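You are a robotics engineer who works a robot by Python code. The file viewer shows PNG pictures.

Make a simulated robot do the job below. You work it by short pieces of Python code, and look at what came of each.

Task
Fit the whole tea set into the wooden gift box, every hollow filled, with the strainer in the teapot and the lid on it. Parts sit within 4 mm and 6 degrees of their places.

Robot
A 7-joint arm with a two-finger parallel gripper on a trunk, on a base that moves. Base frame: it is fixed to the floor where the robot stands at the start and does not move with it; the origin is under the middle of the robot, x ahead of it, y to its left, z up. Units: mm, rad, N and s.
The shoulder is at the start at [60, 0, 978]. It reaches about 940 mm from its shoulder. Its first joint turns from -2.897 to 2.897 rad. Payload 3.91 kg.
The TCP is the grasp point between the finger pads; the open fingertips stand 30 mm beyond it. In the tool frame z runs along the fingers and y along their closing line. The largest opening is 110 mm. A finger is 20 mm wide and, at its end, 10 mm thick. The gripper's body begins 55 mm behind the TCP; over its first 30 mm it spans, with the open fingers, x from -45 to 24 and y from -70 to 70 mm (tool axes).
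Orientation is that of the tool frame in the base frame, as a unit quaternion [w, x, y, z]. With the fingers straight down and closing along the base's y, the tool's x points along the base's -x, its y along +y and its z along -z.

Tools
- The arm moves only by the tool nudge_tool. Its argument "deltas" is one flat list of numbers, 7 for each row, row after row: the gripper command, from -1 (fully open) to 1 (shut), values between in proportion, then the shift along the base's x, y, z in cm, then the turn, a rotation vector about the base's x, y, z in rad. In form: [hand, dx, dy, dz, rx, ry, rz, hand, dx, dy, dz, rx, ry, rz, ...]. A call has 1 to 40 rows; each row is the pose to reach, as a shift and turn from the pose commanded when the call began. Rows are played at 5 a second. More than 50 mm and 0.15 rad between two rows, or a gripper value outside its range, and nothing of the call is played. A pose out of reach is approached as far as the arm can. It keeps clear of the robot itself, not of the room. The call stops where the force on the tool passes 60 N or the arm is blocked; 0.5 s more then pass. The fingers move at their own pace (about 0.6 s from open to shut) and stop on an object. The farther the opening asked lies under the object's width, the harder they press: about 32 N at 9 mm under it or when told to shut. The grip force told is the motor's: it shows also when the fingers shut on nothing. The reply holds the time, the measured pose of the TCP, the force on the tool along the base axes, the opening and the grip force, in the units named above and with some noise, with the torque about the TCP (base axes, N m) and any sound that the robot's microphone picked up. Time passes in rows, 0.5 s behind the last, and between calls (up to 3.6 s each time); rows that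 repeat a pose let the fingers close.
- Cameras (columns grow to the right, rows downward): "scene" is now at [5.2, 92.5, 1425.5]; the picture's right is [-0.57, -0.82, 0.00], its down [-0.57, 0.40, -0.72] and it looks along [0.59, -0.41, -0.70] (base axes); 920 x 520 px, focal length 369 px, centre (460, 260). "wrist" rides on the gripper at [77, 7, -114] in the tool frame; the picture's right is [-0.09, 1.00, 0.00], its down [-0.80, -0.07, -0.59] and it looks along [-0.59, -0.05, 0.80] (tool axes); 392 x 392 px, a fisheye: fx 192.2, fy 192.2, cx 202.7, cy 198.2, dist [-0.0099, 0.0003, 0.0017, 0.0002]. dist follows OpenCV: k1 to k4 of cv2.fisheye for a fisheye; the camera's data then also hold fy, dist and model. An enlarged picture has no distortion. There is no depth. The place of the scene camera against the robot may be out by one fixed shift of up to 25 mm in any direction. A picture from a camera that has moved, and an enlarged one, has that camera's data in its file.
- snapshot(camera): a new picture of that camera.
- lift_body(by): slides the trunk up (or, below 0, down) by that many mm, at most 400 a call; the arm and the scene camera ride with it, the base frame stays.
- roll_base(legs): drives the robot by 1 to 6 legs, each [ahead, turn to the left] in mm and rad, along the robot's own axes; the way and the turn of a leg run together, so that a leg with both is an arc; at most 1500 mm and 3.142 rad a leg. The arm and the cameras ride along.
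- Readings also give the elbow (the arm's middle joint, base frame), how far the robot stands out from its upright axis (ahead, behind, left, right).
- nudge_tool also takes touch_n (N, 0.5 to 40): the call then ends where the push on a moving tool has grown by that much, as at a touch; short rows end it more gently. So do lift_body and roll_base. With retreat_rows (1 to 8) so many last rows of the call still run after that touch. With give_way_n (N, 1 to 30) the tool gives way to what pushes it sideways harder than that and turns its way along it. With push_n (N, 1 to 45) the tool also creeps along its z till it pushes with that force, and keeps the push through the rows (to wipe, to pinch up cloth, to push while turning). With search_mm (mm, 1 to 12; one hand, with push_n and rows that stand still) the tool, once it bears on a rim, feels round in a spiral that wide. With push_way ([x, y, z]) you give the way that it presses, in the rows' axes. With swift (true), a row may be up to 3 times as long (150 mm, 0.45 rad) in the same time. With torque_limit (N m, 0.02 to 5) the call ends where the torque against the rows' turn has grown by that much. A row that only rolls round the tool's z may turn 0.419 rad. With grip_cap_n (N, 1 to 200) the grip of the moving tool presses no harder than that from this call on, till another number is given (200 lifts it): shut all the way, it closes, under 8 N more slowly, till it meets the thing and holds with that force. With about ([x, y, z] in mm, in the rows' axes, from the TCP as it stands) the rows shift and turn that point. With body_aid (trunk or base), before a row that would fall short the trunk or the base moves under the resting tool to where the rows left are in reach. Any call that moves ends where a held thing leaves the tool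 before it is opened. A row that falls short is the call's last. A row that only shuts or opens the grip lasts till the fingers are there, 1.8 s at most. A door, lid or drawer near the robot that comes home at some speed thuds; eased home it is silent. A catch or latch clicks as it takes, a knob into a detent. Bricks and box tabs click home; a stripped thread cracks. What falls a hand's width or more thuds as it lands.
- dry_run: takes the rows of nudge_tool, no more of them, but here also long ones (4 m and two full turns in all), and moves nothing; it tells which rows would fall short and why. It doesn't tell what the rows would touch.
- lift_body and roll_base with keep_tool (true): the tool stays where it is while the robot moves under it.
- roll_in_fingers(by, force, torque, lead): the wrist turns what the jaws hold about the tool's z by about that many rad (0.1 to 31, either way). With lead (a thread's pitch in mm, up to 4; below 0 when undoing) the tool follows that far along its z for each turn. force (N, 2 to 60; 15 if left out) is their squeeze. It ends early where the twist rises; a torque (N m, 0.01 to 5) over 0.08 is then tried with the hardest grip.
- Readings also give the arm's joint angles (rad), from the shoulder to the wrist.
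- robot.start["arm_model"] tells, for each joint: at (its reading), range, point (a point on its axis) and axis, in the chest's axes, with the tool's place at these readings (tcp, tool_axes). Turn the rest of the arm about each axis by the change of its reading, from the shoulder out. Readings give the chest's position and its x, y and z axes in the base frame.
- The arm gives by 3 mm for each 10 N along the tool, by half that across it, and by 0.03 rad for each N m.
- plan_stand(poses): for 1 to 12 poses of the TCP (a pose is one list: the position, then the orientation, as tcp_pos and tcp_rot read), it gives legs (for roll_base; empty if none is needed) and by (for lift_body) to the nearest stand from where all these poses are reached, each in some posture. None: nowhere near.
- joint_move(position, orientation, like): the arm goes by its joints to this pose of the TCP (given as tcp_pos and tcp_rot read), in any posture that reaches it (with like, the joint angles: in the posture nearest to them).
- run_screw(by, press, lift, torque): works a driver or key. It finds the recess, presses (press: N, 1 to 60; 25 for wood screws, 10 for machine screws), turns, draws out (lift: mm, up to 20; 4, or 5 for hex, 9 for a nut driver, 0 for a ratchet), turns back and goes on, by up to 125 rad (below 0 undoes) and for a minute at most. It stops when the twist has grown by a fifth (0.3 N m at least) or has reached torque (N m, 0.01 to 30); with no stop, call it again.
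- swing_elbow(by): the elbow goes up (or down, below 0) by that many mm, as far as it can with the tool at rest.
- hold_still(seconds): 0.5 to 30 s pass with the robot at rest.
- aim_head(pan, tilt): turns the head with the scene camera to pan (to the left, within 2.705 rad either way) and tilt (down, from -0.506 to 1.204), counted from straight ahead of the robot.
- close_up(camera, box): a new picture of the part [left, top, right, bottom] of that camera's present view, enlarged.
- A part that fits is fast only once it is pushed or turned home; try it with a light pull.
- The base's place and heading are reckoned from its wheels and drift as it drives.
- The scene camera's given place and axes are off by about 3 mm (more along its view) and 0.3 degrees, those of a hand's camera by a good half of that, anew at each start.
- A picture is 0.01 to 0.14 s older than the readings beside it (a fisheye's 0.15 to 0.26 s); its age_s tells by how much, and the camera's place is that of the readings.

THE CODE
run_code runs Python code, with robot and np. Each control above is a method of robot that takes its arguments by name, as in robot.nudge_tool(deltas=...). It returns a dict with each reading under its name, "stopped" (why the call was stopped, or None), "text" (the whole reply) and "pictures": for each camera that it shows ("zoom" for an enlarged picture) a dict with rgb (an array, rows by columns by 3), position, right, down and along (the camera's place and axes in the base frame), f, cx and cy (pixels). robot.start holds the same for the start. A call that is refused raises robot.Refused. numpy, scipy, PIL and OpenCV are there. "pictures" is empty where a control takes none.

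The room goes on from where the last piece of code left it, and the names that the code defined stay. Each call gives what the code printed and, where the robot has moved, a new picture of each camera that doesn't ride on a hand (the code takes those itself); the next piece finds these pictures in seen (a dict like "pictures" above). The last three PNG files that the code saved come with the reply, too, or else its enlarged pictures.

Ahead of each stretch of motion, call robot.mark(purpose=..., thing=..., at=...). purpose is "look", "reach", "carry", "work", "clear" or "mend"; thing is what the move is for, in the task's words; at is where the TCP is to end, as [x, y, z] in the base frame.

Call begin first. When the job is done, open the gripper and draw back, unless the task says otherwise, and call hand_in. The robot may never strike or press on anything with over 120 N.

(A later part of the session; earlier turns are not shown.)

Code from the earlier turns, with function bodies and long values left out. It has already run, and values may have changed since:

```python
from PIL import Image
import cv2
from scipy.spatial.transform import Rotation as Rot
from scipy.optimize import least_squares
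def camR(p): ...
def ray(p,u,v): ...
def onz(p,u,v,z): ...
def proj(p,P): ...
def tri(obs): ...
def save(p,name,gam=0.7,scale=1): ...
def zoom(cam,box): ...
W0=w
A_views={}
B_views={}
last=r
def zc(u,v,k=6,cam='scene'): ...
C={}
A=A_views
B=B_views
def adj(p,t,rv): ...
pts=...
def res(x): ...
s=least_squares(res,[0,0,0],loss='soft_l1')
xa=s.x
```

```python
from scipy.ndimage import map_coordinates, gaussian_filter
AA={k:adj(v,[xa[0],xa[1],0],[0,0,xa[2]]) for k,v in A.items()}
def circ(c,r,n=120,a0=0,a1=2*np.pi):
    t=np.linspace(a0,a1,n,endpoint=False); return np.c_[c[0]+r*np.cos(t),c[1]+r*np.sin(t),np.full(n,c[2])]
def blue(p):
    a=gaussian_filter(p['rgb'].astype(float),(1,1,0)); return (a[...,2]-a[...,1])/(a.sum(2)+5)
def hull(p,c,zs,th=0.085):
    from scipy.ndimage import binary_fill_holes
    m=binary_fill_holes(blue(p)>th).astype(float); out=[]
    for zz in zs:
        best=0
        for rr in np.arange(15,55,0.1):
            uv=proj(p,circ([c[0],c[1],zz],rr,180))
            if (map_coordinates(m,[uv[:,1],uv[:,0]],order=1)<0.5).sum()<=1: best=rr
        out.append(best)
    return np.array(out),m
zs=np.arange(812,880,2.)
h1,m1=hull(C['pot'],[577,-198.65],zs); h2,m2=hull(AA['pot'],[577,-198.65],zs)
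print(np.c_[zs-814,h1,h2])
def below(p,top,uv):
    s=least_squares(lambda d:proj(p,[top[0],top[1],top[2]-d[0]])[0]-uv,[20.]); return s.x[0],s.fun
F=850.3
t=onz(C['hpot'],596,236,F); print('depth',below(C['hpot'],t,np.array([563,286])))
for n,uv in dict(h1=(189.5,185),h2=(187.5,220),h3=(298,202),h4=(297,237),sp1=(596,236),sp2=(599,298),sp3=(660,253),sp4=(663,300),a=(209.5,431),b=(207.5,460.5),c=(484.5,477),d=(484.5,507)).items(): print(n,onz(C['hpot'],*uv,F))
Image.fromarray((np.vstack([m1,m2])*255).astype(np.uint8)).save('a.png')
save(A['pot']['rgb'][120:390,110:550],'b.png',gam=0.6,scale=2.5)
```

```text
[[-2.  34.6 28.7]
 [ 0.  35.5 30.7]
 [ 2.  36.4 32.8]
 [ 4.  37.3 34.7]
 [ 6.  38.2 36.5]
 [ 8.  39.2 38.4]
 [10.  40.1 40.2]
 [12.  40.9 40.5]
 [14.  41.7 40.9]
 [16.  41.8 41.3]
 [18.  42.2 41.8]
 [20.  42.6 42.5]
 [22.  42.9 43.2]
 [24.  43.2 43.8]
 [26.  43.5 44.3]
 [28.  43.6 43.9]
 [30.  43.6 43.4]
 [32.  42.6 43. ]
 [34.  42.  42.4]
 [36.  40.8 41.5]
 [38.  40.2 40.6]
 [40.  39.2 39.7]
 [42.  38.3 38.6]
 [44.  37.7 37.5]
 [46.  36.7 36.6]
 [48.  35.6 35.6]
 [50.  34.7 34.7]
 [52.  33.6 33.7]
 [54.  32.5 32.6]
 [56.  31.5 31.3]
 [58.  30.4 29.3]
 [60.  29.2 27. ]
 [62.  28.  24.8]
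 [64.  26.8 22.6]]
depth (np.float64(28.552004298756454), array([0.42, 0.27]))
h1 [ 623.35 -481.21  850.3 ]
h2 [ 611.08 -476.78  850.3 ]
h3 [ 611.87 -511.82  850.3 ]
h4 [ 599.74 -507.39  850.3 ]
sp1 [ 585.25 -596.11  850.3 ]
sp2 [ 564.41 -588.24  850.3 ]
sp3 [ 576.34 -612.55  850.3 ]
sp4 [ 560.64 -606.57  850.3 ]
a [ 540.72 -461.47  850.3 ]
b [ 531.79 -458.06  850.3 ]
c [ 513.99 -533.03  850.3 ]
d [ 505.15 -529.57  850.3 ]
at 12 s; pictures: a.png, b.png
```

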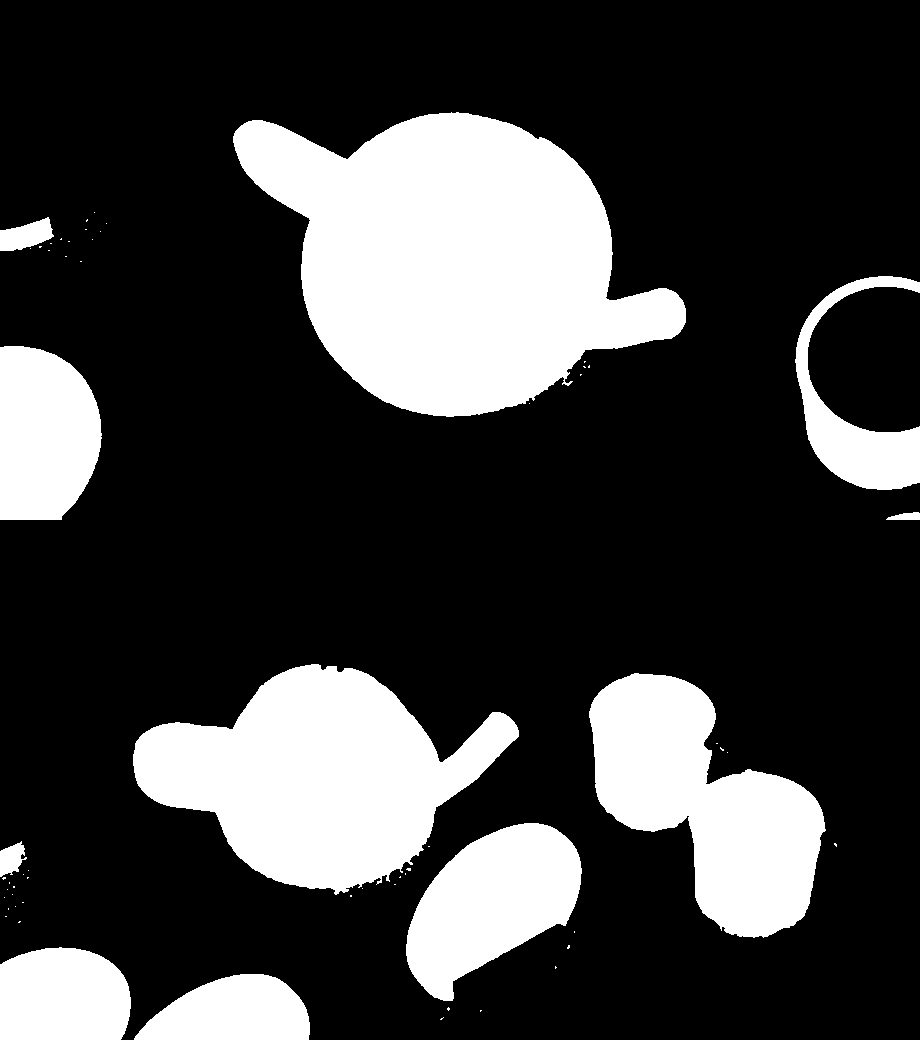

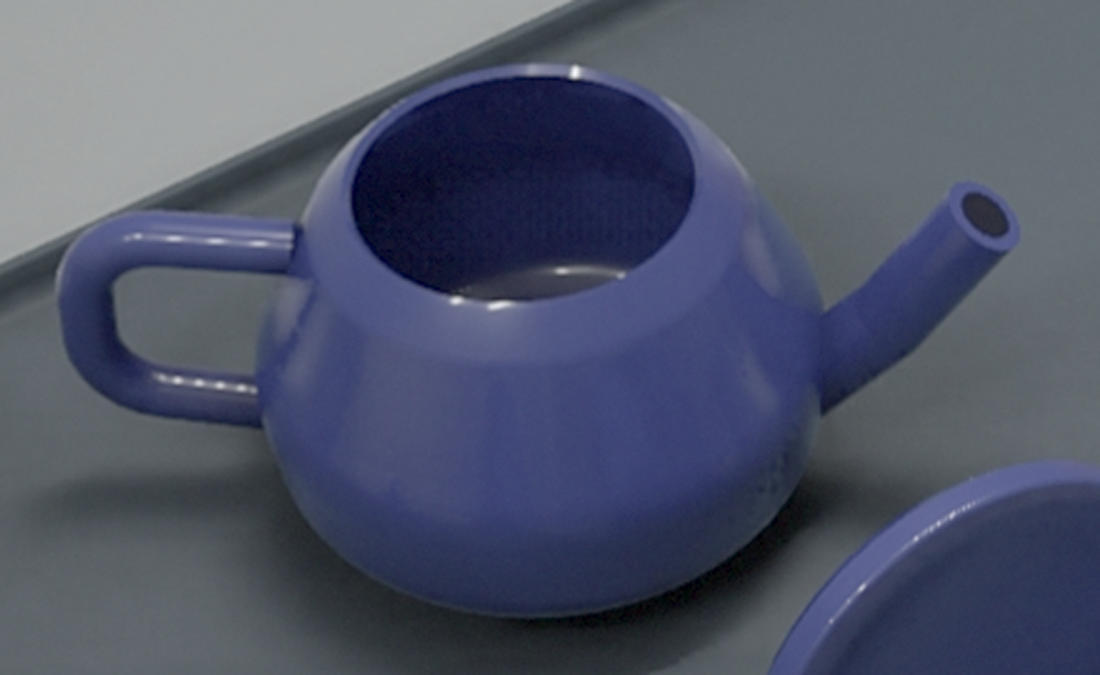

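```python
def q2R(q): return Rot.from_quat([q[1],q[2],q[3],q[0]])
R0=q2R([0,0,1,0])
def Ryaw(deg): return Rot.from_euler('z',deg,degrees=True)*R0
st=dict(p=np.array(last['tcp_pos'],float),R=Ryaw(np.degrees(-1.1866)),g=-1.0)
def gw(wmm): return 1-2*wmm/110.
def plan(wps,v=42.,w=0.12,blend=25.,hold=0,ramp=3):
    # wps: list of (pos, Rot or None, grip or None); smooth path with rounded corners and eased ends
    P=[st['p']];RV=[np.zeros(3)];G=[st['g']]
    for p,R,g in wps:
        P.append(np.array(p,float)); RV.append(RV[-1] if R is None else (R*st['R'].inv()).as_rotvec()); G.append(G[-1] if g is None else g)
    X=np.c_[np.array(G),np.array(P)-st['p'],np.array(RV)]
    seg=np.array([max(np.linalg.norm(b[1:4]-a[1:4]),np.linalg.norm(b[4:]-a[4:])*v/w,1e-3) for a,b in zip(X[:-1],X[1:])])
    pts=[X[0]]
    for i in range(1,len(X)-1):
        b1=min(blend,seg[i-1]/2);b2=min(blend,seg[i]/2)
        a=X[i]+(X[i-1]-X[i])*b1/seg[i-1]; c=X[i]+(X[i+1]-X[i])*b2/seg[i]
        for t in np.linspace(0,1,9): pts.append((1-t)**2*a+2*t*(1-t)*X[i]+t*t*c)
    pts.append(X[-1]); pts=np.array(pts); d=np.diff(pts,axis=0)
    s=np.r_[0,np.cumsum(np.maximum(np.maximum(np.linalg.norm(d[:,1:4],axis=1),np.linalg.norm(d[:,4:],axis=1)*v/w),1e-6))]
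    for n in range(1,200):
        k=np.arange(n); sp=np.minimum(1,np.minimum(k+1,n-k)/(ramp+0.0))
        if sp.sum()*v>=s[-1]: break
    ss=np.cumsum(sp)/sp.sum()*s[-1]
    rows=np.array([np.interp(ss,s,pts[:,j]) for j in range(7)]).T
    if hold: rows=np.vstack([rows]+[rows[-1:]]*hold)
    rows[:,1:4]/=10
    return rows
LOG=[]
def play(rows,quiet=False,**kw):
    global last
    r=robot.nudge_tool(deltas=[float(x) for x in np.array(rows).ravel()],**kw); last=r; LOG.append(r['text'])
    e=np.array(rows)[-1]
    if r['stopped']:
        st['p']=np.array(r['tcp_pos'],float); st['R']=q2R(r['tcp_rot']); st['g']=e[0]
    else:
        st['p']=st['p']+e[1:4]*10; st['R']=Rot.from_rotvec(e[4:])*st['R']; st['g']=e[0]
    if not quiet: print(r['text']); print('cmd',st['p'],'rot err mrad',1000*(q2R(r['tcp_rot'])*st['R'].inv()).as_rotvec())
    return r
def dry(rows): return robot.dry_run(deltas=[float(x) for x in np.array(rows).ravel()])['text']
sh=np.array([101,-425.])
wps=[]
for t in np.linspace(0,1,9)[1:]:
    a=np.radians(-152+t*138); rr=400+80*t**2
    wps.append(([sh[0]+rr*np.cos(a),sh[1]+rr*np.sin(a),1076-76*t**2],Ryaw(-68+t*112),None))
rows=plan(wps,v=46,blend=60); print(len(rows),wps[-1][0]); t=dry(rows); print(t)
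if 'every row' in t:
    robot.mark(purpose="reach",thing="teapot",at=[640,-150,860])
    r=play(rows); print(r['pictures'].keys())
    Wb=robot.snapshot(camera='wrist')['pictures']['wrist']; save(Wb,'a.png',scale=2)
```

```text
25 [np.float64(566.7419486124784), np.float64(-541.1225098878405), np.float64(1000.0)]
every row is in reach
clock: 17.6
tcp_pos: [567.7, -540.7, 998.5]
tcp_rot: [-0.002, -0.376, 0.927, 0.001]
contact_force: [0.2, -0.7, -0.6]
ft_torque: [0.0, 0.0, -0.02]
gripper_width: 110.1
gripper_force: 0.1
joint angles: [-0.74, 0.316, 0.251, 1.731, -0.087, 1.11, -0.937]
elbow: [242.4, -481.7, 1326.0]
joints allow a turn about the tool's z of: [4.189, -2.967]
trunk travel left (down, up): [-423.0, 187.0]
robot x, y, heading: [80.3, -365.8, -1.188]
stands out: [411.0, 255.0, 444.0, 258.0]
chest position: [78.9, -369.5, 976.9]
chest axes: [[0.3748, -0.9271, -0.0001], [0.9271, 0.3748, -0.0001], [0.0002, 0.0, 1.0]]
head pan, tilt: [1.021, 0.981]
stops so far: 1
cmd [ 566.74 -541.12 1000.  ] rot err mrad [0.36 4.46 2.72]
dict_keys([])
at 18 s; pictures: scene, a.png
```

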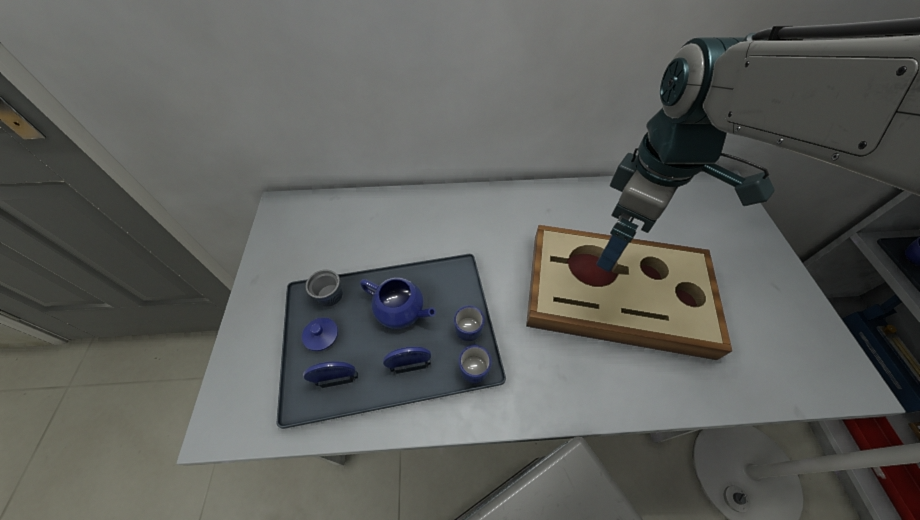

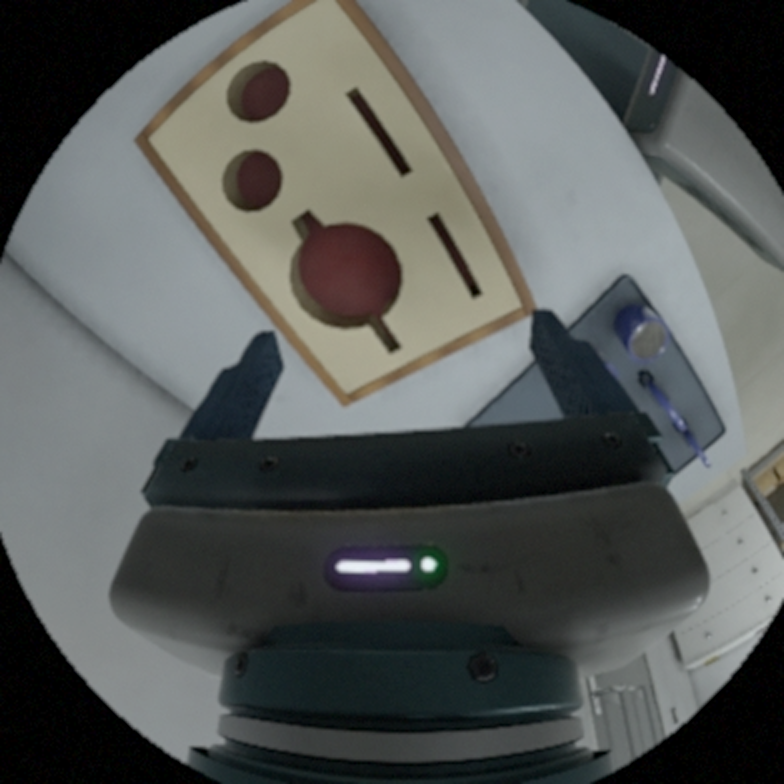

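```python
import time
def virt(pos,target,f,W,H,up):
    al=np.array(target,float)-pos; al/=np.linalg.norm(al); rt=np.cross(al,up); rt/=np.linalg.norm(rt); dn=np.cross(al,rt)
    return dict(position=np.array(pos),right=rt,down=dn,along=al,f=f,cx=W/2,cy=H/2,W=W,H=H)
def stitch(tiles,V):
    W,H=V['W'],V['H']; acc=np.zeros((H,W,3),np.float32); ws=np.zeros((H,W),np.float32)
    # pixel coordinates: index + 0.5
    Kv=np.array([[V['f'],0,V['cx']-.5],[0,V['f'],V['cy']-.5],[0,0,1]])
    for t in tiles:
        Kt=np.array([[t['f'],0,t['cx']-.5],[0,t['f'],t['cy']-.5],[0,0,1]])
        Hm=Kt@camR(t).T@camR(V)@np.linalg.inv(Kv); h,w_=t['rgb'].shape[:2]
        wt=np.outer(np.clip(np.minimum(np.arange(h),h-1-np.arange(h))-3,0,None),np.clip(np.minimum(np.arange(w_),w_-1-np.arange(w_))-3,0,None)).astype(np.float32)
        fl=cv2.INTER_LINEAR|cv2.WARP_INVERSE_MAP
        ww=cv2.warpPerspective(wt,Hm,(W,H),flags=fl)
        acc+=cv2.warpPerspective(t['rgb'].astype(np.float32),Hm,(W,H),flags=fl)*ww[...,None]; ws+=ww
    V=dict(V); V['rgb']=(acc/np.maximum(ws,1e-6)[...,None]).round().astype(np.uint8); V['ok']=ws>0
    return V
def wmosaic(box,f=1150.,step=54):
    l,t,r_,b=box; nx=int(np.ceil((r_-l)/step)); ny=int(np.ceil((b-t)/step)); tiles=[]
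    full=robot.snapshot(camera='wrist')['pictures']['wrist']
    for u in (l+r_)/2+(np.arange(nx)-(nx-1)/2)*step:
        for v in (t+b)/2+(np.arange(ny)-(ny-1)/2)*step:
            tiles.append(zc(np.clip(u,33,359),np.clip(v,33,359),cam='wrist'))
    pos=np.mean([x['position'] for x in tiles],0)
    Wd=int(2*f*np.tan((r_-l)/2/192.2)); Hd=int(2*f*np.tan((b-t)/2/192.2))
    V=stitch(tiles,virt(pos,pos+100*ray(full,(l+r_)/2,(t+b)/2),f,Wd,Hd,-np.array(full['down'])))
    V['tcp']=np.array(last['tcp_pos']); V['Rc']=camR(full); V['full']=full; V['cam']='wrist'; V['tiles']=tiles
    return V
t0=time.time(); M1=wmosaic([60,5,276,210]); print(time.time()-t0,M1['rgb'].shape)
print({k:v for k,v in M1['tiles'][0].items() if k!='rgb'}); print(np.std([x['position'] for x in M1['tiles']],0))
save(M1,'a.png',gam=0.8)
G1=zc(625,235); save(G1,'b.png')
```

```text
11.069111585617065 (1357, 1448, 3)
{'position': array([ 507. , -589. , 1113.7]), 'right': array([-0.63,  0.78,  0.  ]), 'down': array([0.63, 0.51, 0.59]), 'along': array([ 0.46,  0.37, -0.81]), 'f': 248.5, 'cx': 532.7, 'cy': 532.7, 'age_s': 0.214}
[0. 0. 0.]
at 18 s; pictures: a.png, b.png
```

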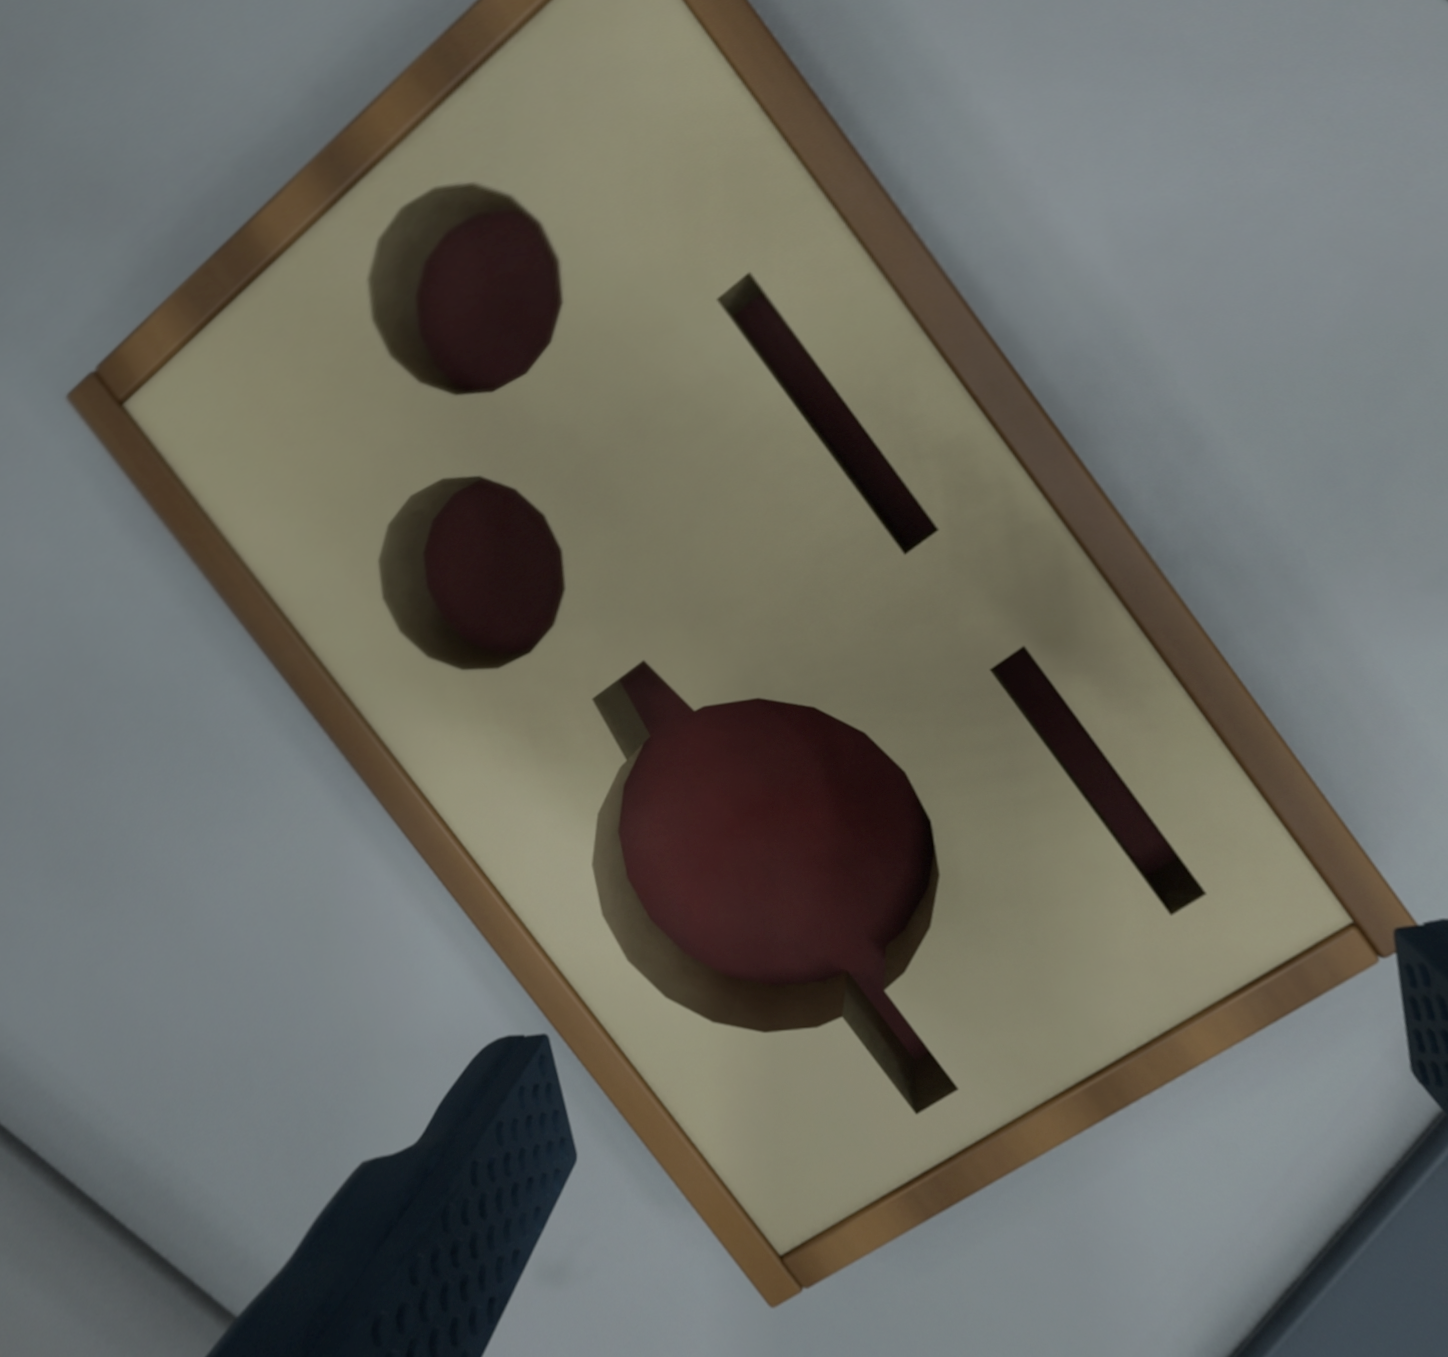

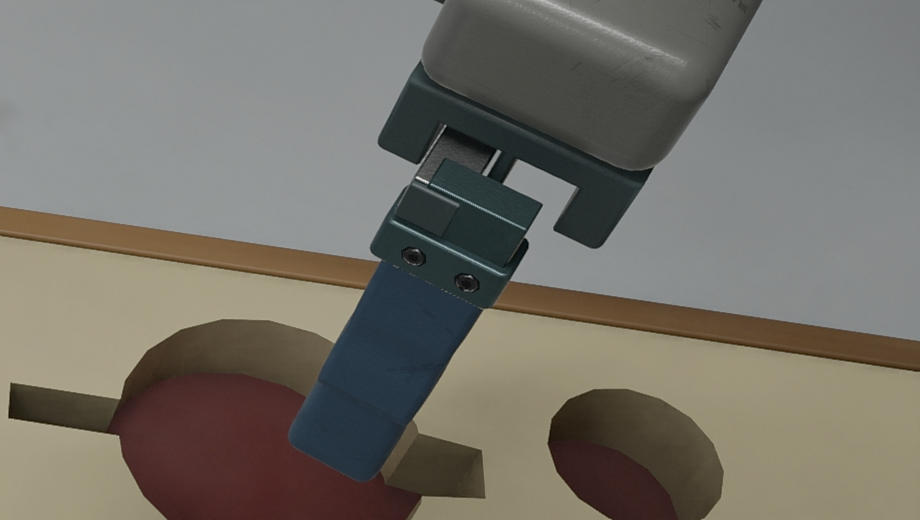

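```python
cor=dict(h1=[(C['hpot'],189.5,185),(M1,917,1113)],h2=[(C['hpot'],187.5,220),(M1,958,1089)],sp3=[(C['hpot'],660,253),(M1,593,699)],sp4=[(C['hpot'],663,300),(M1,644,661)],
 a=[(C['hpot'],209.5,431),(M1,1171,914)],b=[(C['hpot'],207.5,460.5),(M1,1206,893)],c=[(C['hpot'],484.5,477),(M1,991,669)],d=[(C['hpot'],484.5,507),(M1,1024,646)],
 e=[(C['hcups'],194,408),(M1,905,553)],f=[(C['hcups'],195.5,439),(M1,938,530)],g=[(C['hcups'],479,456),(M1,717,299)],h=[(C['hcups'],483.5,488),(M1,750,273)],
 BL=[(C['hpot'],153,35),(M1,780,1254)],BR=[(C['hcups'],691,86),(M1,124,403)])
for k,o in cor.items(): print(k,tri(o))
print(proj(G1,np.array(last['tcp_pos'])+q2R(last['tcp_rot']).apply([[10,65,30],[-10,65,30],[10,55,30],[-10,55,30],[0,65,0]])))
print(proj(M1,np.array(last['tcp_pos'])+q2R(last['tcp_rot']).apply([[10,-55,30],[-10,-55,30],[10,55,30],[-10,55,30]])))
print([round(t['f']) for t in M1['tiles']])
```

```text
h1 (array([ 643.59, -492.71,  821.99]), [2.070640854891343, 2.0706408548913178])
h2 (array([ 631.05, -488.05,  821.79]), [2.3059472380413504, 2.3059472380413175])
sp3 (array([ 593.79, -627.3 ,  825.74]), [3.994020502007357, 3.994020502007381])
sp4 (array([ 577.95, -621.56,  824.48]), [4.0585949866530395, 4.058594986653108])
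a (array([ 559.14, -472.35,  818.93]), [3.1993820479266923, 3.199382047926651])
b (array([ 549.7 , -468.73,  818.78]), [3.180383199210057, 3.1803831992101785])
c (array([ 531.07, -546.63,  819.86]), [4.133610453072242, 4.133610453072299])
d (array([ 521.88, -543.18,  819.3 ]), [4.087792420679034, 4.0877924206791825])
e (array([ 518.43, -581.25,  819.46]), [4.4079938105846646, 4.4079938105846805])
f (array([ 509.16, -577.72,  818.96]), [4.5722426704268395, 4.5722426704266805])
g (array([ 491.06, -657.08,  816.1 ]), [5.142909674479263, 5.142909674478906])
h (array([ 481.41, -653.39,  816.09]), [5.261721867872226, 5.261721867872135])
BL (array([ 703.03, -498.75,  822.82]), [1.16578717063671, 1.1657871706368759])
BR (array([ 598.34, -780.67,  823.29]), [5.174963821223668, 5.174963821223742])
[[332.44 459.1 ]
 [253.64 417.13]
 [350.07 430.45]
 [271.73 389.19]
 [333.87 364.52]]
[[ 549.43 1044.43]
 [ 580.56 1173.51]
 [1387.86  941.16]
 [1407.29 1090.55]]
[248, 428, 602, 722, 200, 596, 882, 993, 428, 712, 988, 1118, 364, 635, 920, 1048]
at 18 s; pictures: none, as the robot has not moved
```

```python
robot.mark(purpose="reach",thing="teapot",at=[630,-150,850])
rows=plan([([608,-280,975],Ryaw(52),gw(44))]); print(dry(rows))
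r=play(rows)
Wb=robot.snapshot(camera='wrist')['pictures']['wrist']; save(Wb,'a.png',scale=2)
```

```text
every row is in reach
clock: 19.9
tcp_pos: [606.6, -281.8, 974.3]
tcp_rot: [-0.002, -0.436, 0.9, -0.001]
contact_force: [-0.4, -0.6, -0.1]
ft_torque: [0.0, -0.01, 0.02]
gripper_width: 43.7
gripper_force: 0.1
joint angles: [-1.173, 0.468, 0.4, 1.602, -0.199, 1.117, -0.466]
elbow: [304.6, -411.7, 1301.2]
joints allow a turn about the tool's z of: [3.84, -3.142]
trunk travel left (down, up): [-423.0, 187.0]
robot x, y, heading: [80.3, -365.8, -1.188]
stands out: [250.0, 255.0, 571.0, 258.0]
chest position: [78.9, -369.5, 976.9]
chest axes: [[0.3748, -0.9271, -0.0001], [0.9271, 0.3748, -0.0002], [0.0002, 0.0, 1.0]]
head pan, tilt: [1.021, 0.981]
stops so far: 1
cmd [ 608. -280.  975.] rot err mrad [-3.55  2.72 -5.32]
at 20 s; pictures: scene, a.png
```

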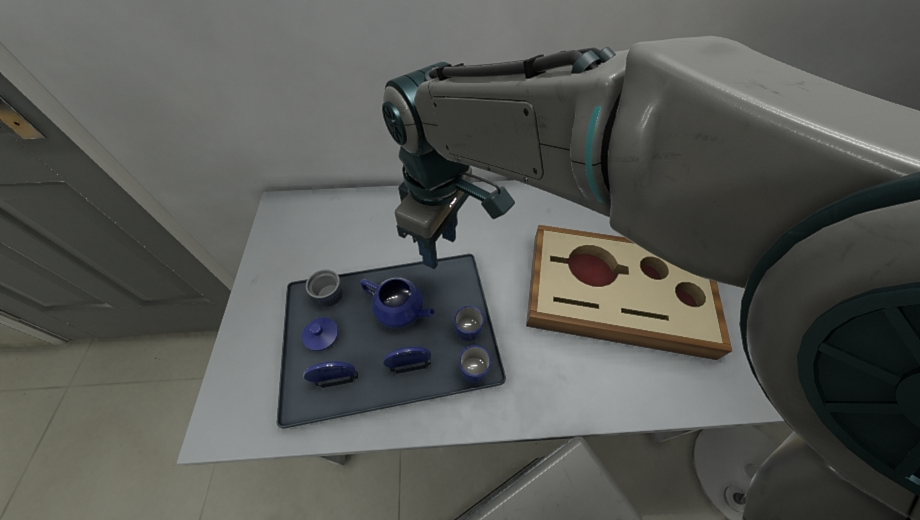

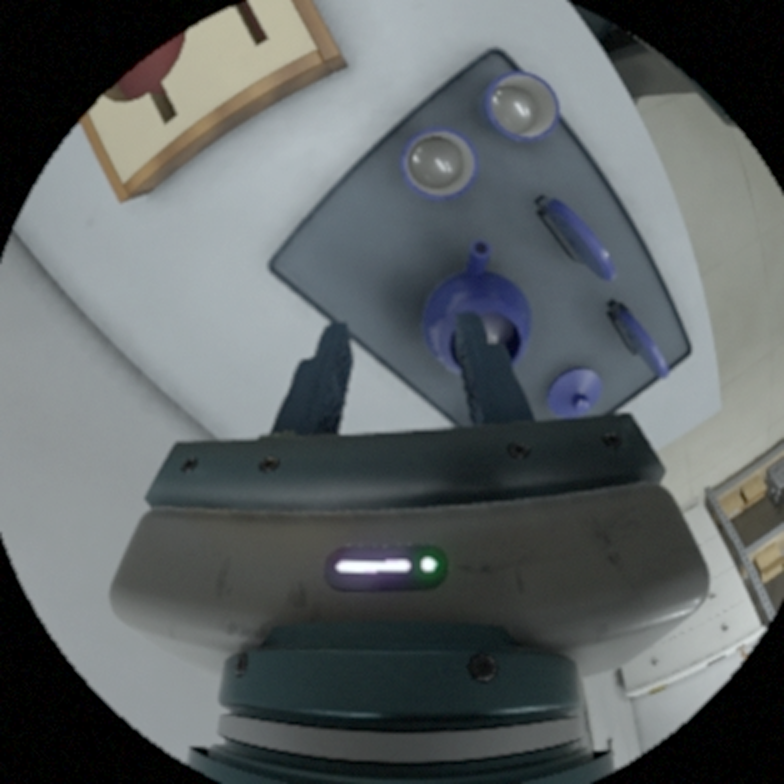

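```python
M2=wmosaic([140,10,350,215]); save(M2,'a.png',gam=0.8)
M2b=wmosaic([50,0,170,100],step=40); save(M2b,'b.png',gam=0.8)
G2=zc(430,235); save(G2,'c.png')
```

```text
at 20 s; pictures: a.png, b.png, c.png
```

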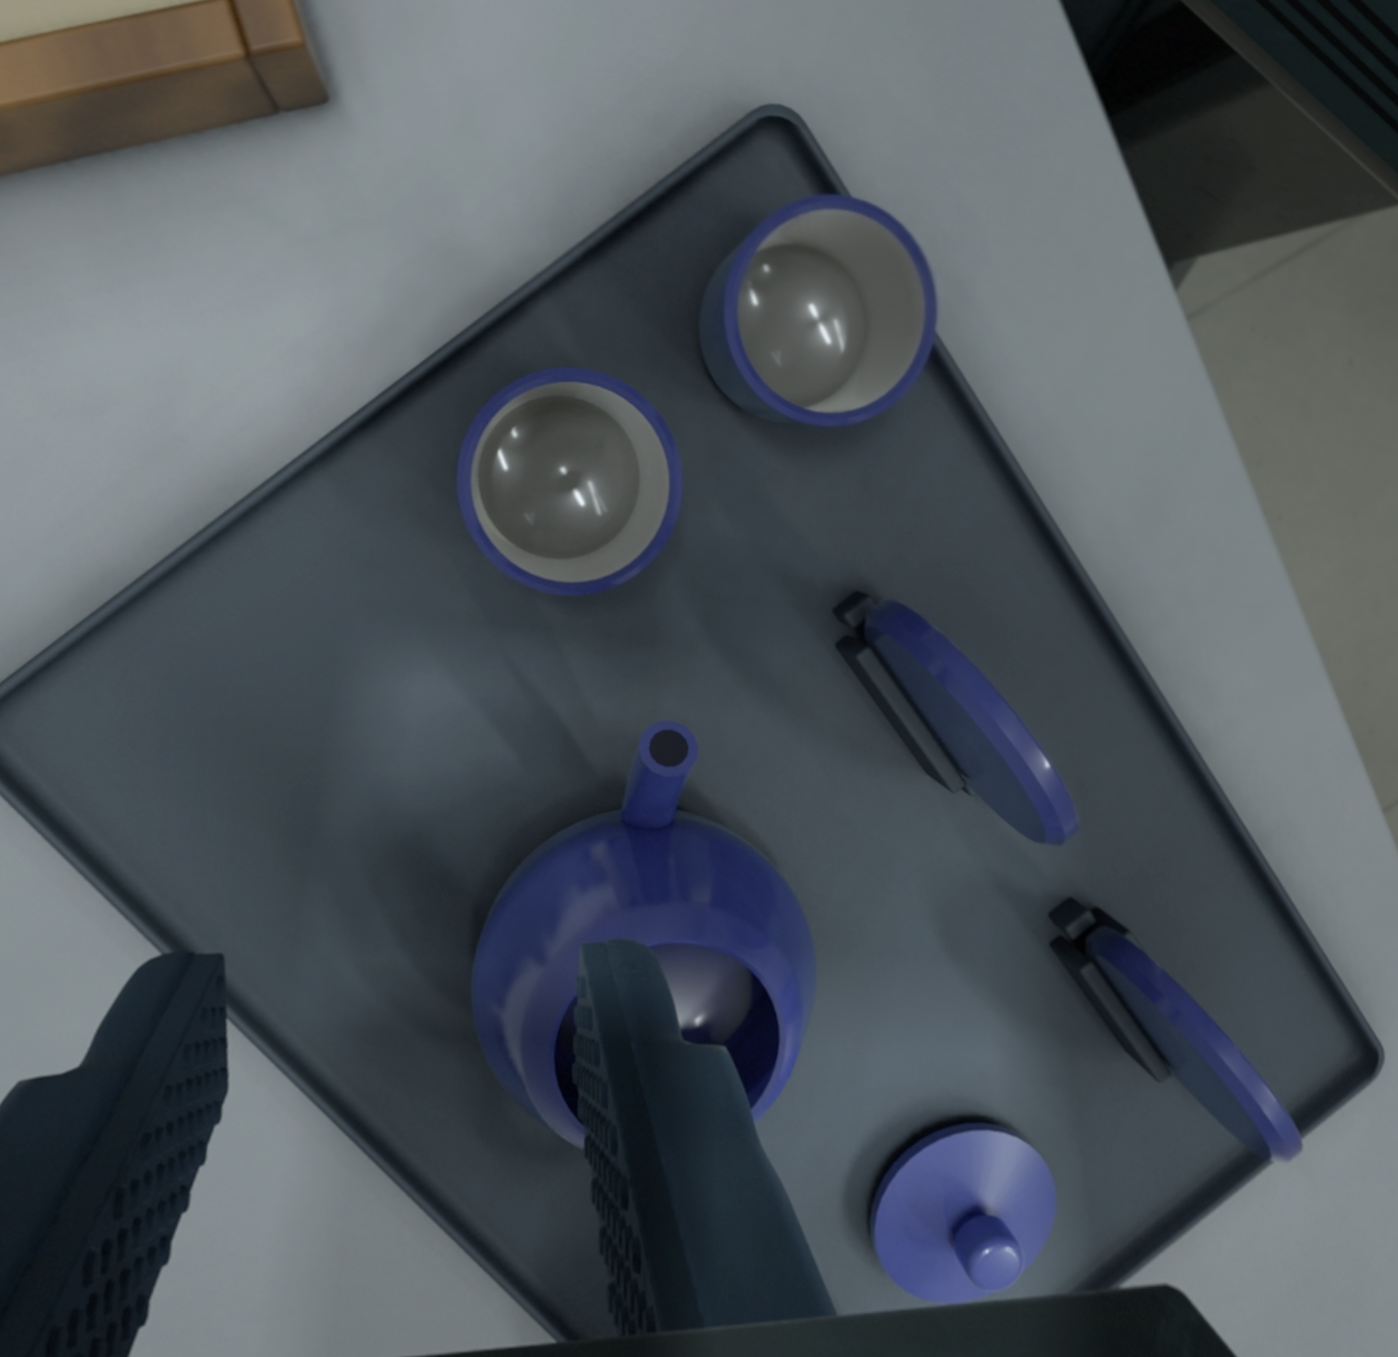

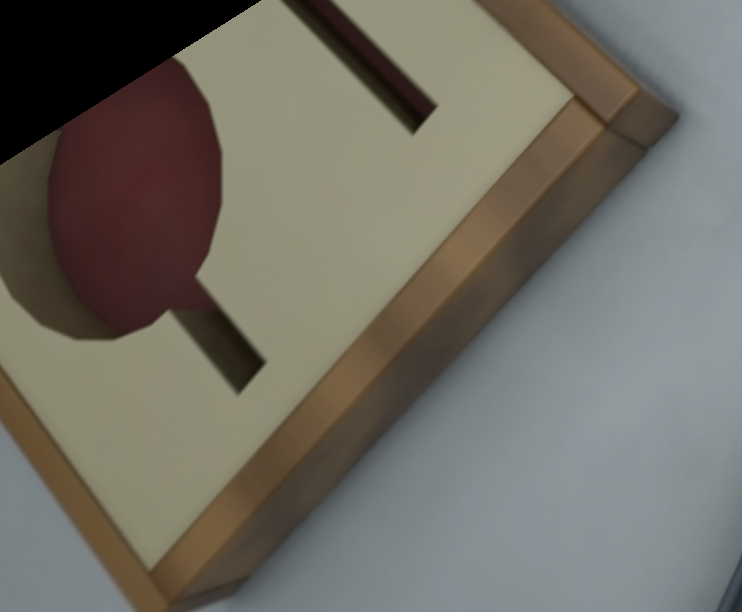

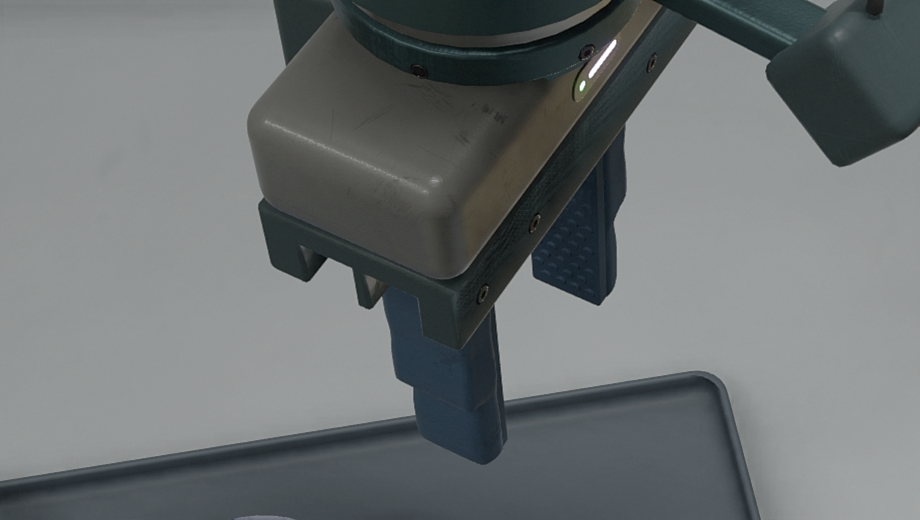

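```python
M1['Rt']=M1['Rc']@ (R0.as_matrix().T@camR(W0)).T
Rct=R0.as_matrix().T@camR(W0)   # camera axes in tool frame
print(Rct, R0.as_matrix().T@(np.array(W0['position'])-np.array(robot.start['tcp_pos'])))
for M in (M1,M2,M2b):
    M['Rt']=M['Rc']@Rct.T; print(M['Rt'].T@(M['position']-M['tcp']))
print(1000*(Rot.from_matrix(M2['Rt'])*q2R(last['tcp_rot']).inv()).as_rotvec())
cal=np.zeros(12)
def fix(p,c=None):
    c=cal if c is None else c
    if p.get('cam')=='wrist': return adj(p,p['Rt']@c[6:9],p['Rt']@c[9:12]/1000)
    return adj(p,c[:3],c[3:6]/1000)
cor['h1'].append((M2b,239,395)); cor['h2'].append((M2b,267,363)); cor['a'].append((M2b,414,135)); cor['b'].append((M2b,439,106)); cor['BL'].append((M2b,150,571))
cor['FL']=[(M1,1352,923),(M2b,574,96),(C['cups'],863,57)]
free=dict(spout=[(C['pot'],664,313.5),(M2,668.5,748)],cup1=[(C['cups'],455,107),(M2,570,482)],cup2=[(C['cups'],491,354),(M2,830,310)],boxb=[(C['cups'],796,150),(M2,328,101),(M2b,680,116)])
fing=[(M1,M1,1,-55,547,1034),(M1,M1,-1,-55,577,1160),(M1,M1,1,55,1394,931),(M2,M2,1,-21.85,224,953),(M2,M2,-1,-21.85,228,1082),(M2,M2,1,21.85,582,943),
      (G2,M2,1,-21.85,599,305),(G2,M2,-1,-21.85,533,278),(G2,M2,1,21.85,507,441)]
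def BA():
    ck=list(cor);fk=list(free)
    x0=np.r_[cal,820,10,30,0,np.concatenate([tri(cor[k])[0][:2] for k in ck]),np.concatenate([tri(free[k])[0] for k in fk])]
    def un(x):
        P={k:np.r_[x[16+2*i:18+2*i],x[12]] for i,k in enumerate(ck)}; o=16+2*len(ck)
        P.update({k:x[o+3*i:o+3*i+3] for i,k in enumerate(fk)}); return P
    def res(x):
        c=x[:12];P=un(x);o=[];cache={}
        def F_(p):
            if id(p) not in cache: cache[id(p)]=fix(p,c)
            return cache[id(p)]
        for k in P:
            for p,u,v in (cor.get(k) or free[k]): o+=list((proj(F_(p),P[k])[0]-[u,v])/(2 if k.startswith('cup') else 1))
        for p,M,sx,y,u,v in fing: o+=list((proj(F_(p),M['tcp']+M['Rt']@[sx*x[13],y+np.sign(y)*x[15],x[14]])[0]-[u,v])/2)
        return np.r_[o,c[:3]/15,c[3:6]/5,c[6:9]/1.8,c[9:]/3,(x[13]-10)/.7,(x[14]-30)/.7,x[15]/.5]
    s=least_squares(res,x0,loss='soft_l1'); sd=np.sqrt(np.diag(np.linalg.inv(s.jac.T@s.jac)))
    print('cal',s.x[:16]);print('sd',sd[:16]);print('res',s.fun)
    return s.x,un(s.x)
x,P=BA(); cal=x[:12]
for k in P: print(k,P[k])
print(G2['position'],C['pot']['position'],G1['position'])
```

```text
[[-0.09 -0.8  -0.59]
 [ 1.   -0.07 -0.05]
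 [ 0.   -0.6   0.8 ]] [  77.4    7.9 -114.9]
[  77.77    8.16 -114.77]
[  75.43    8.08 -113.09]
[  75.43    8.08 -113.09]
[-1.36  0.06  1.5 ]
cal [ 15.3   -1.11  -9.47   0.33   2.36  -4.24   0.01  -0.26  -2.48  -1.19  -0.19   5.01 820.85   9.24  30.21   1.21]
sd [1.75 1.32 1.48 2.14 2.56 1.6  0.59 0.37 1.13 2.12 1.77 0.82 1.14 0.19 0.73 0.25]
res [ 0.39  0.62 -0.09  0.    0.12  0.6  -0.19  0.05 -0.72  0.15  0.58 -0.33 -0.22 -0.99  0.27 -0.67 -0.17 -0.24  0.04 -0.26 -0.03  0.37  0.42  0.48
 -1.07 -0.12 -0.25  0.76 -0.01  1.08 -0.84 -0.49 -0.33  0.03 -0.18 -0.23  0.05  0.38 -0.16  0.25  0.11  0.16 -0.03  0.18 -0.22 -0.02 -0.1  -0.18
  0.36 -0.75  0.56 -0.09 -0.25 -0.38  0.07 -0.42  1.03  0.18 -0.39  0.55  1.46  0.04  0.39 -0.36  0.38  0.08 -0.31  0.07 -0.94  0.01 -1.57  2.74
 -0.89 -0.39 -0.04 -0.8   0.07  0.01  0.02  0.05  0.03  0.    0.01  0.02  0.09 -0.03  0.6  -0.01 -0.46  0.33  2.28  4.47  1.83  0.08 -0.27  1.29
 -0.66 -0.92 -0.16  0.27  0.62 -2.5   0.71 -0.    2.14 -0.26  0.74 -0.9   1.02 -0.07 -0.63  0.07  0.47 -0.85  0.   -0.14 -1.38 -0.4  -0.06  1.67
 -1.08  0.3   2.41]
h1 [ 648.05 -491.44  820.85]
h2 [ 635.65 -486.7   820.85]
sp3 [ 599.51 -627.16  820.85]
sp4 [ 583.04 -620.83  820.85]
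a [ 562.91 -470.64  820.85]
b [ 553.59 -466.99  820.85]
c [ 535.09 -544.53  820.85]
d [ 525.84 -541.    820.85]
e [ 522.34 -578.88  820.85]
f [ 513.08 -575.24  820.85]
g [ 494.61 -652.81  820.85]
h [ 485.13 -649.13  820.85]
BL [ 708.09 -498.    820.85]
BR [ 602.42 -780.06  820.85]
FL [ 539.65 -434.14  820.85]
spout [ 560.45 -256.29  839.81]
cup1 [ 542.23 -316.18  826.81]
cup2 [ 471.33 -312.54  827.56]
boxb [ 532.69 -419.42  778.52]
[ 273.4 -255.8 1405.6] [ 273.1 -255.8 1406.2] [ 273.3 -255.8 1405.6]
at 20 s; pictures: none, as the robot has not moved
```

```python
for i in range(3):
    r=robot.snapshot(camera='wrist'); w_=r['pictures']['wrist']; print(r['text'][:200].replace('\n',' | '), w_['position'],1000*w_['along'],1000*w_['right'])
print([t['position'] for t in M2['tiles'][:3]],M2['full']['position'],M2b['position'],Wb['position'])
print(1000*M2['full']['along'],1000*M2['tiles'][0]['along'],1000*M2['tiles'][-1]['along'])
print(r.keys())
```

```text
taken [ 553.9 -335.5 1087.8] [ 407.   429.  -806.5] [-726.9  686.7   -1.6]
taken [ 553.9 -335.5 1087.8] [ 407.   429.  -806.5] [-726.9  686.7   -1.6]
taken [ 553.9 -335.5 1087.8] [ 407.   429.  -806.5] [-726.9  686.7   -1.6]
[array([ 553.9, -335.5, 1087.8]), array([ 553.9, -335.5, 1087.8]), array([ 553.9, -335.5, 1087.8])] [ 553.9 -335.5 1087.8] [ 553.9 -335.5 1087.8] [ 553.9 -335.5 1087.8]
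[ 407.   429.  -806.5] [ 407.   429.  -806.5] [ 407.   429.  -806.5]
dict_keys(['stopped', 'text', 'taken', 'pictures'])
at 20 s; pictures: none, as the robot has not moved
```

```python
MNT=np.array([77.4,7.9,-114.9])
def finish(M):
    M['Rt']=M['Rc']@Rct.T; M['tcp']=M['position']-M['Rt']@MNT; return M
def toolpose():
    w_=robot.snapshot(camera='wrist')['pictures']['wrist']; M=dict(w_); M['Rc']=camR(w_); M['cam']='wrist'; return finish(M)
for M in (M1,M2,M2b): finish(M); print(M['tcp'])
x,P=BA(); cal=x[:12]
for k in P: print(k,P[k])
print('mouth',onz(fix(C['pot']),441.5,202,845))
```

```text
[ 567.25 -540.78  998.38]
[ 607.67 -280.14  972.48]
[ 607.67 -280.14  972.48]
cal [ 15.27  -0.07  -9.87  -0.1    2.4   -3.14  -0.38  -0.02  -1.8   -1.18  -1.87   4.01 820.19   9.52  30.18   1.27]
sd [1.67 1.3  1.43 2.06 2.5  1.57 0.55 0.36 0.98 2.1  1.82 0.83 0.99 0.25 0.71 0.21]
res [ 0.48  0.5  -0.06 -0.08  0.2   0.73 -0.11 -0.04 -0.65  0.07  0.71 -0.26 -0.18 -0.88  0.26 -0.59 -0.13 -0.15  0.02 -0.18  0.01  0.19  0.44  0.6
 -0.89 -0.28 -0.21  0.54 -0.03  1.23 -0.65 -0.65 -0.23  0.   -0.11 -0.17  0.16  0.34 -0.09  0.32  0.18  0.16  0.    0.23 -0.15 -0.04 -0.06 -0.13
  0.25 -0.71  0.47 -0.15 -0.37 -0.35  0.   -0.5   1.17  0.1  -0.29  0.24  1.55  0.26  0.1   0.01  0.04  0.08 -0.5   0.18 -0.64 -0.13 -1.44  2.41
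 -0.59 -0.29 -0.03 -0.54  0.28  0.05  0.06  0.21  0.25  0.02  0.07  0.2   0.29 -0.08  0.67  0.06 -0.38  0.35  0.34  0.97  0.38 -1.47 -0.07 -2.61
 -0.27  0.82  0.22  3.24 -0.12 -0.66  0.09  0.21  0.69 -0.46  0.02 -0.77  1.02 -0.   -0.66 -0.02  0.48 -0.63 -0.21 -0.01 -1.   -0.39 -0.62  1.34
 -0.68  0.25  2.53]
h1 [ 648.52 -490.43  820.19]
h2 [ 636.09 -485.7   820.19]
sp3 [ 600.04 -626.28  820.19]
sp4 [ 583.57 -619.97  820.19]
a [ 563.32 -469.7   820.19]
b [ 553.99 -466.06  820.19]
c [ 535.51 -543.69  820.19]
d [ 526.26 -540.16  820.19]
e [ 522.8  -578.06  820.19]
f [ 513.53 -574.43  820.19]
g [ 495.14 -652.05  820.19]
h [ 485.65 -648.37  820.19]
BL [ 708.58 -496.94  820.19]
BR [ 603.09 -779.19  820.19]
FL [ 540.03 -433.23  820.19]
spout [ 560.73 -255.27  838.64]
cup1 [ 542.54 -315.3   825.67]
cup2 [ 471.54 -311.72  826.47]
boxb [ 533.13 -418.64  777.42]
mouth [ 602.45 -197.82  845.  ]
at 20 s; pictures: none, as the robot has not moved
```

```python
robot.mark(purpose="reach",thing="teapot",at=[639,-148,852])
rows=plan([([636,-160,945],Ryaw(54),gw(34)),([639,-148,905],None,None)],blend=40); print(dry(rows))
r=play(rows)
M3=finish(wmosaic([95,10,330,215])); print(M3['tcp']); save(M3,'a.png',gam=0.8); save(M3['full'],'b.png',scale=2)
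G3=zc(375,275); save(G3,'c.png')
```

```text
every row is in reach
clock: 21.6
tcp_pos: [639.1, -148.2, 904.8]
tcp_rot: [-0.001, -0.454, 0.891, 0.001]
contact_force: [-0.1, 0.5, 0.5]
ft_torque: [0.0, -0.01, -0.05]
gripper_width: 35.1
gripper_force: 0.0
joint angles: [-1.424, 0.745, 0.394, 1.342, -0.295, 1.114, -0.274]
elbow: [374.3, -342.2, 1232.3]
joints allow a turn about the tool's z of: [3.665, -3.142]
trunk travel left (down, up): [-423.0, 187.0]
robot x, y, heading: [80.3, -365.8, -1.188]
stands out: [250.0, 255.0, 653.0, 258.0]
chest position: [78.9, -369.5, 976.9]
chest axes: [[0.3749, -0.9271, 0.0], [0.9271, 0.3749, -0.0002], [0.0002, 0.0001, 1.0]]
head pan, tilt: [1.021, 0.981]
stops so far: 1
cmd [ 639. -148.  905.] rot err mrad [0.87 2.69 0.02]
[ 640.49 -147.75  904.76]
at 22 s; pictures: scene, a.png, b.png, c.png
```

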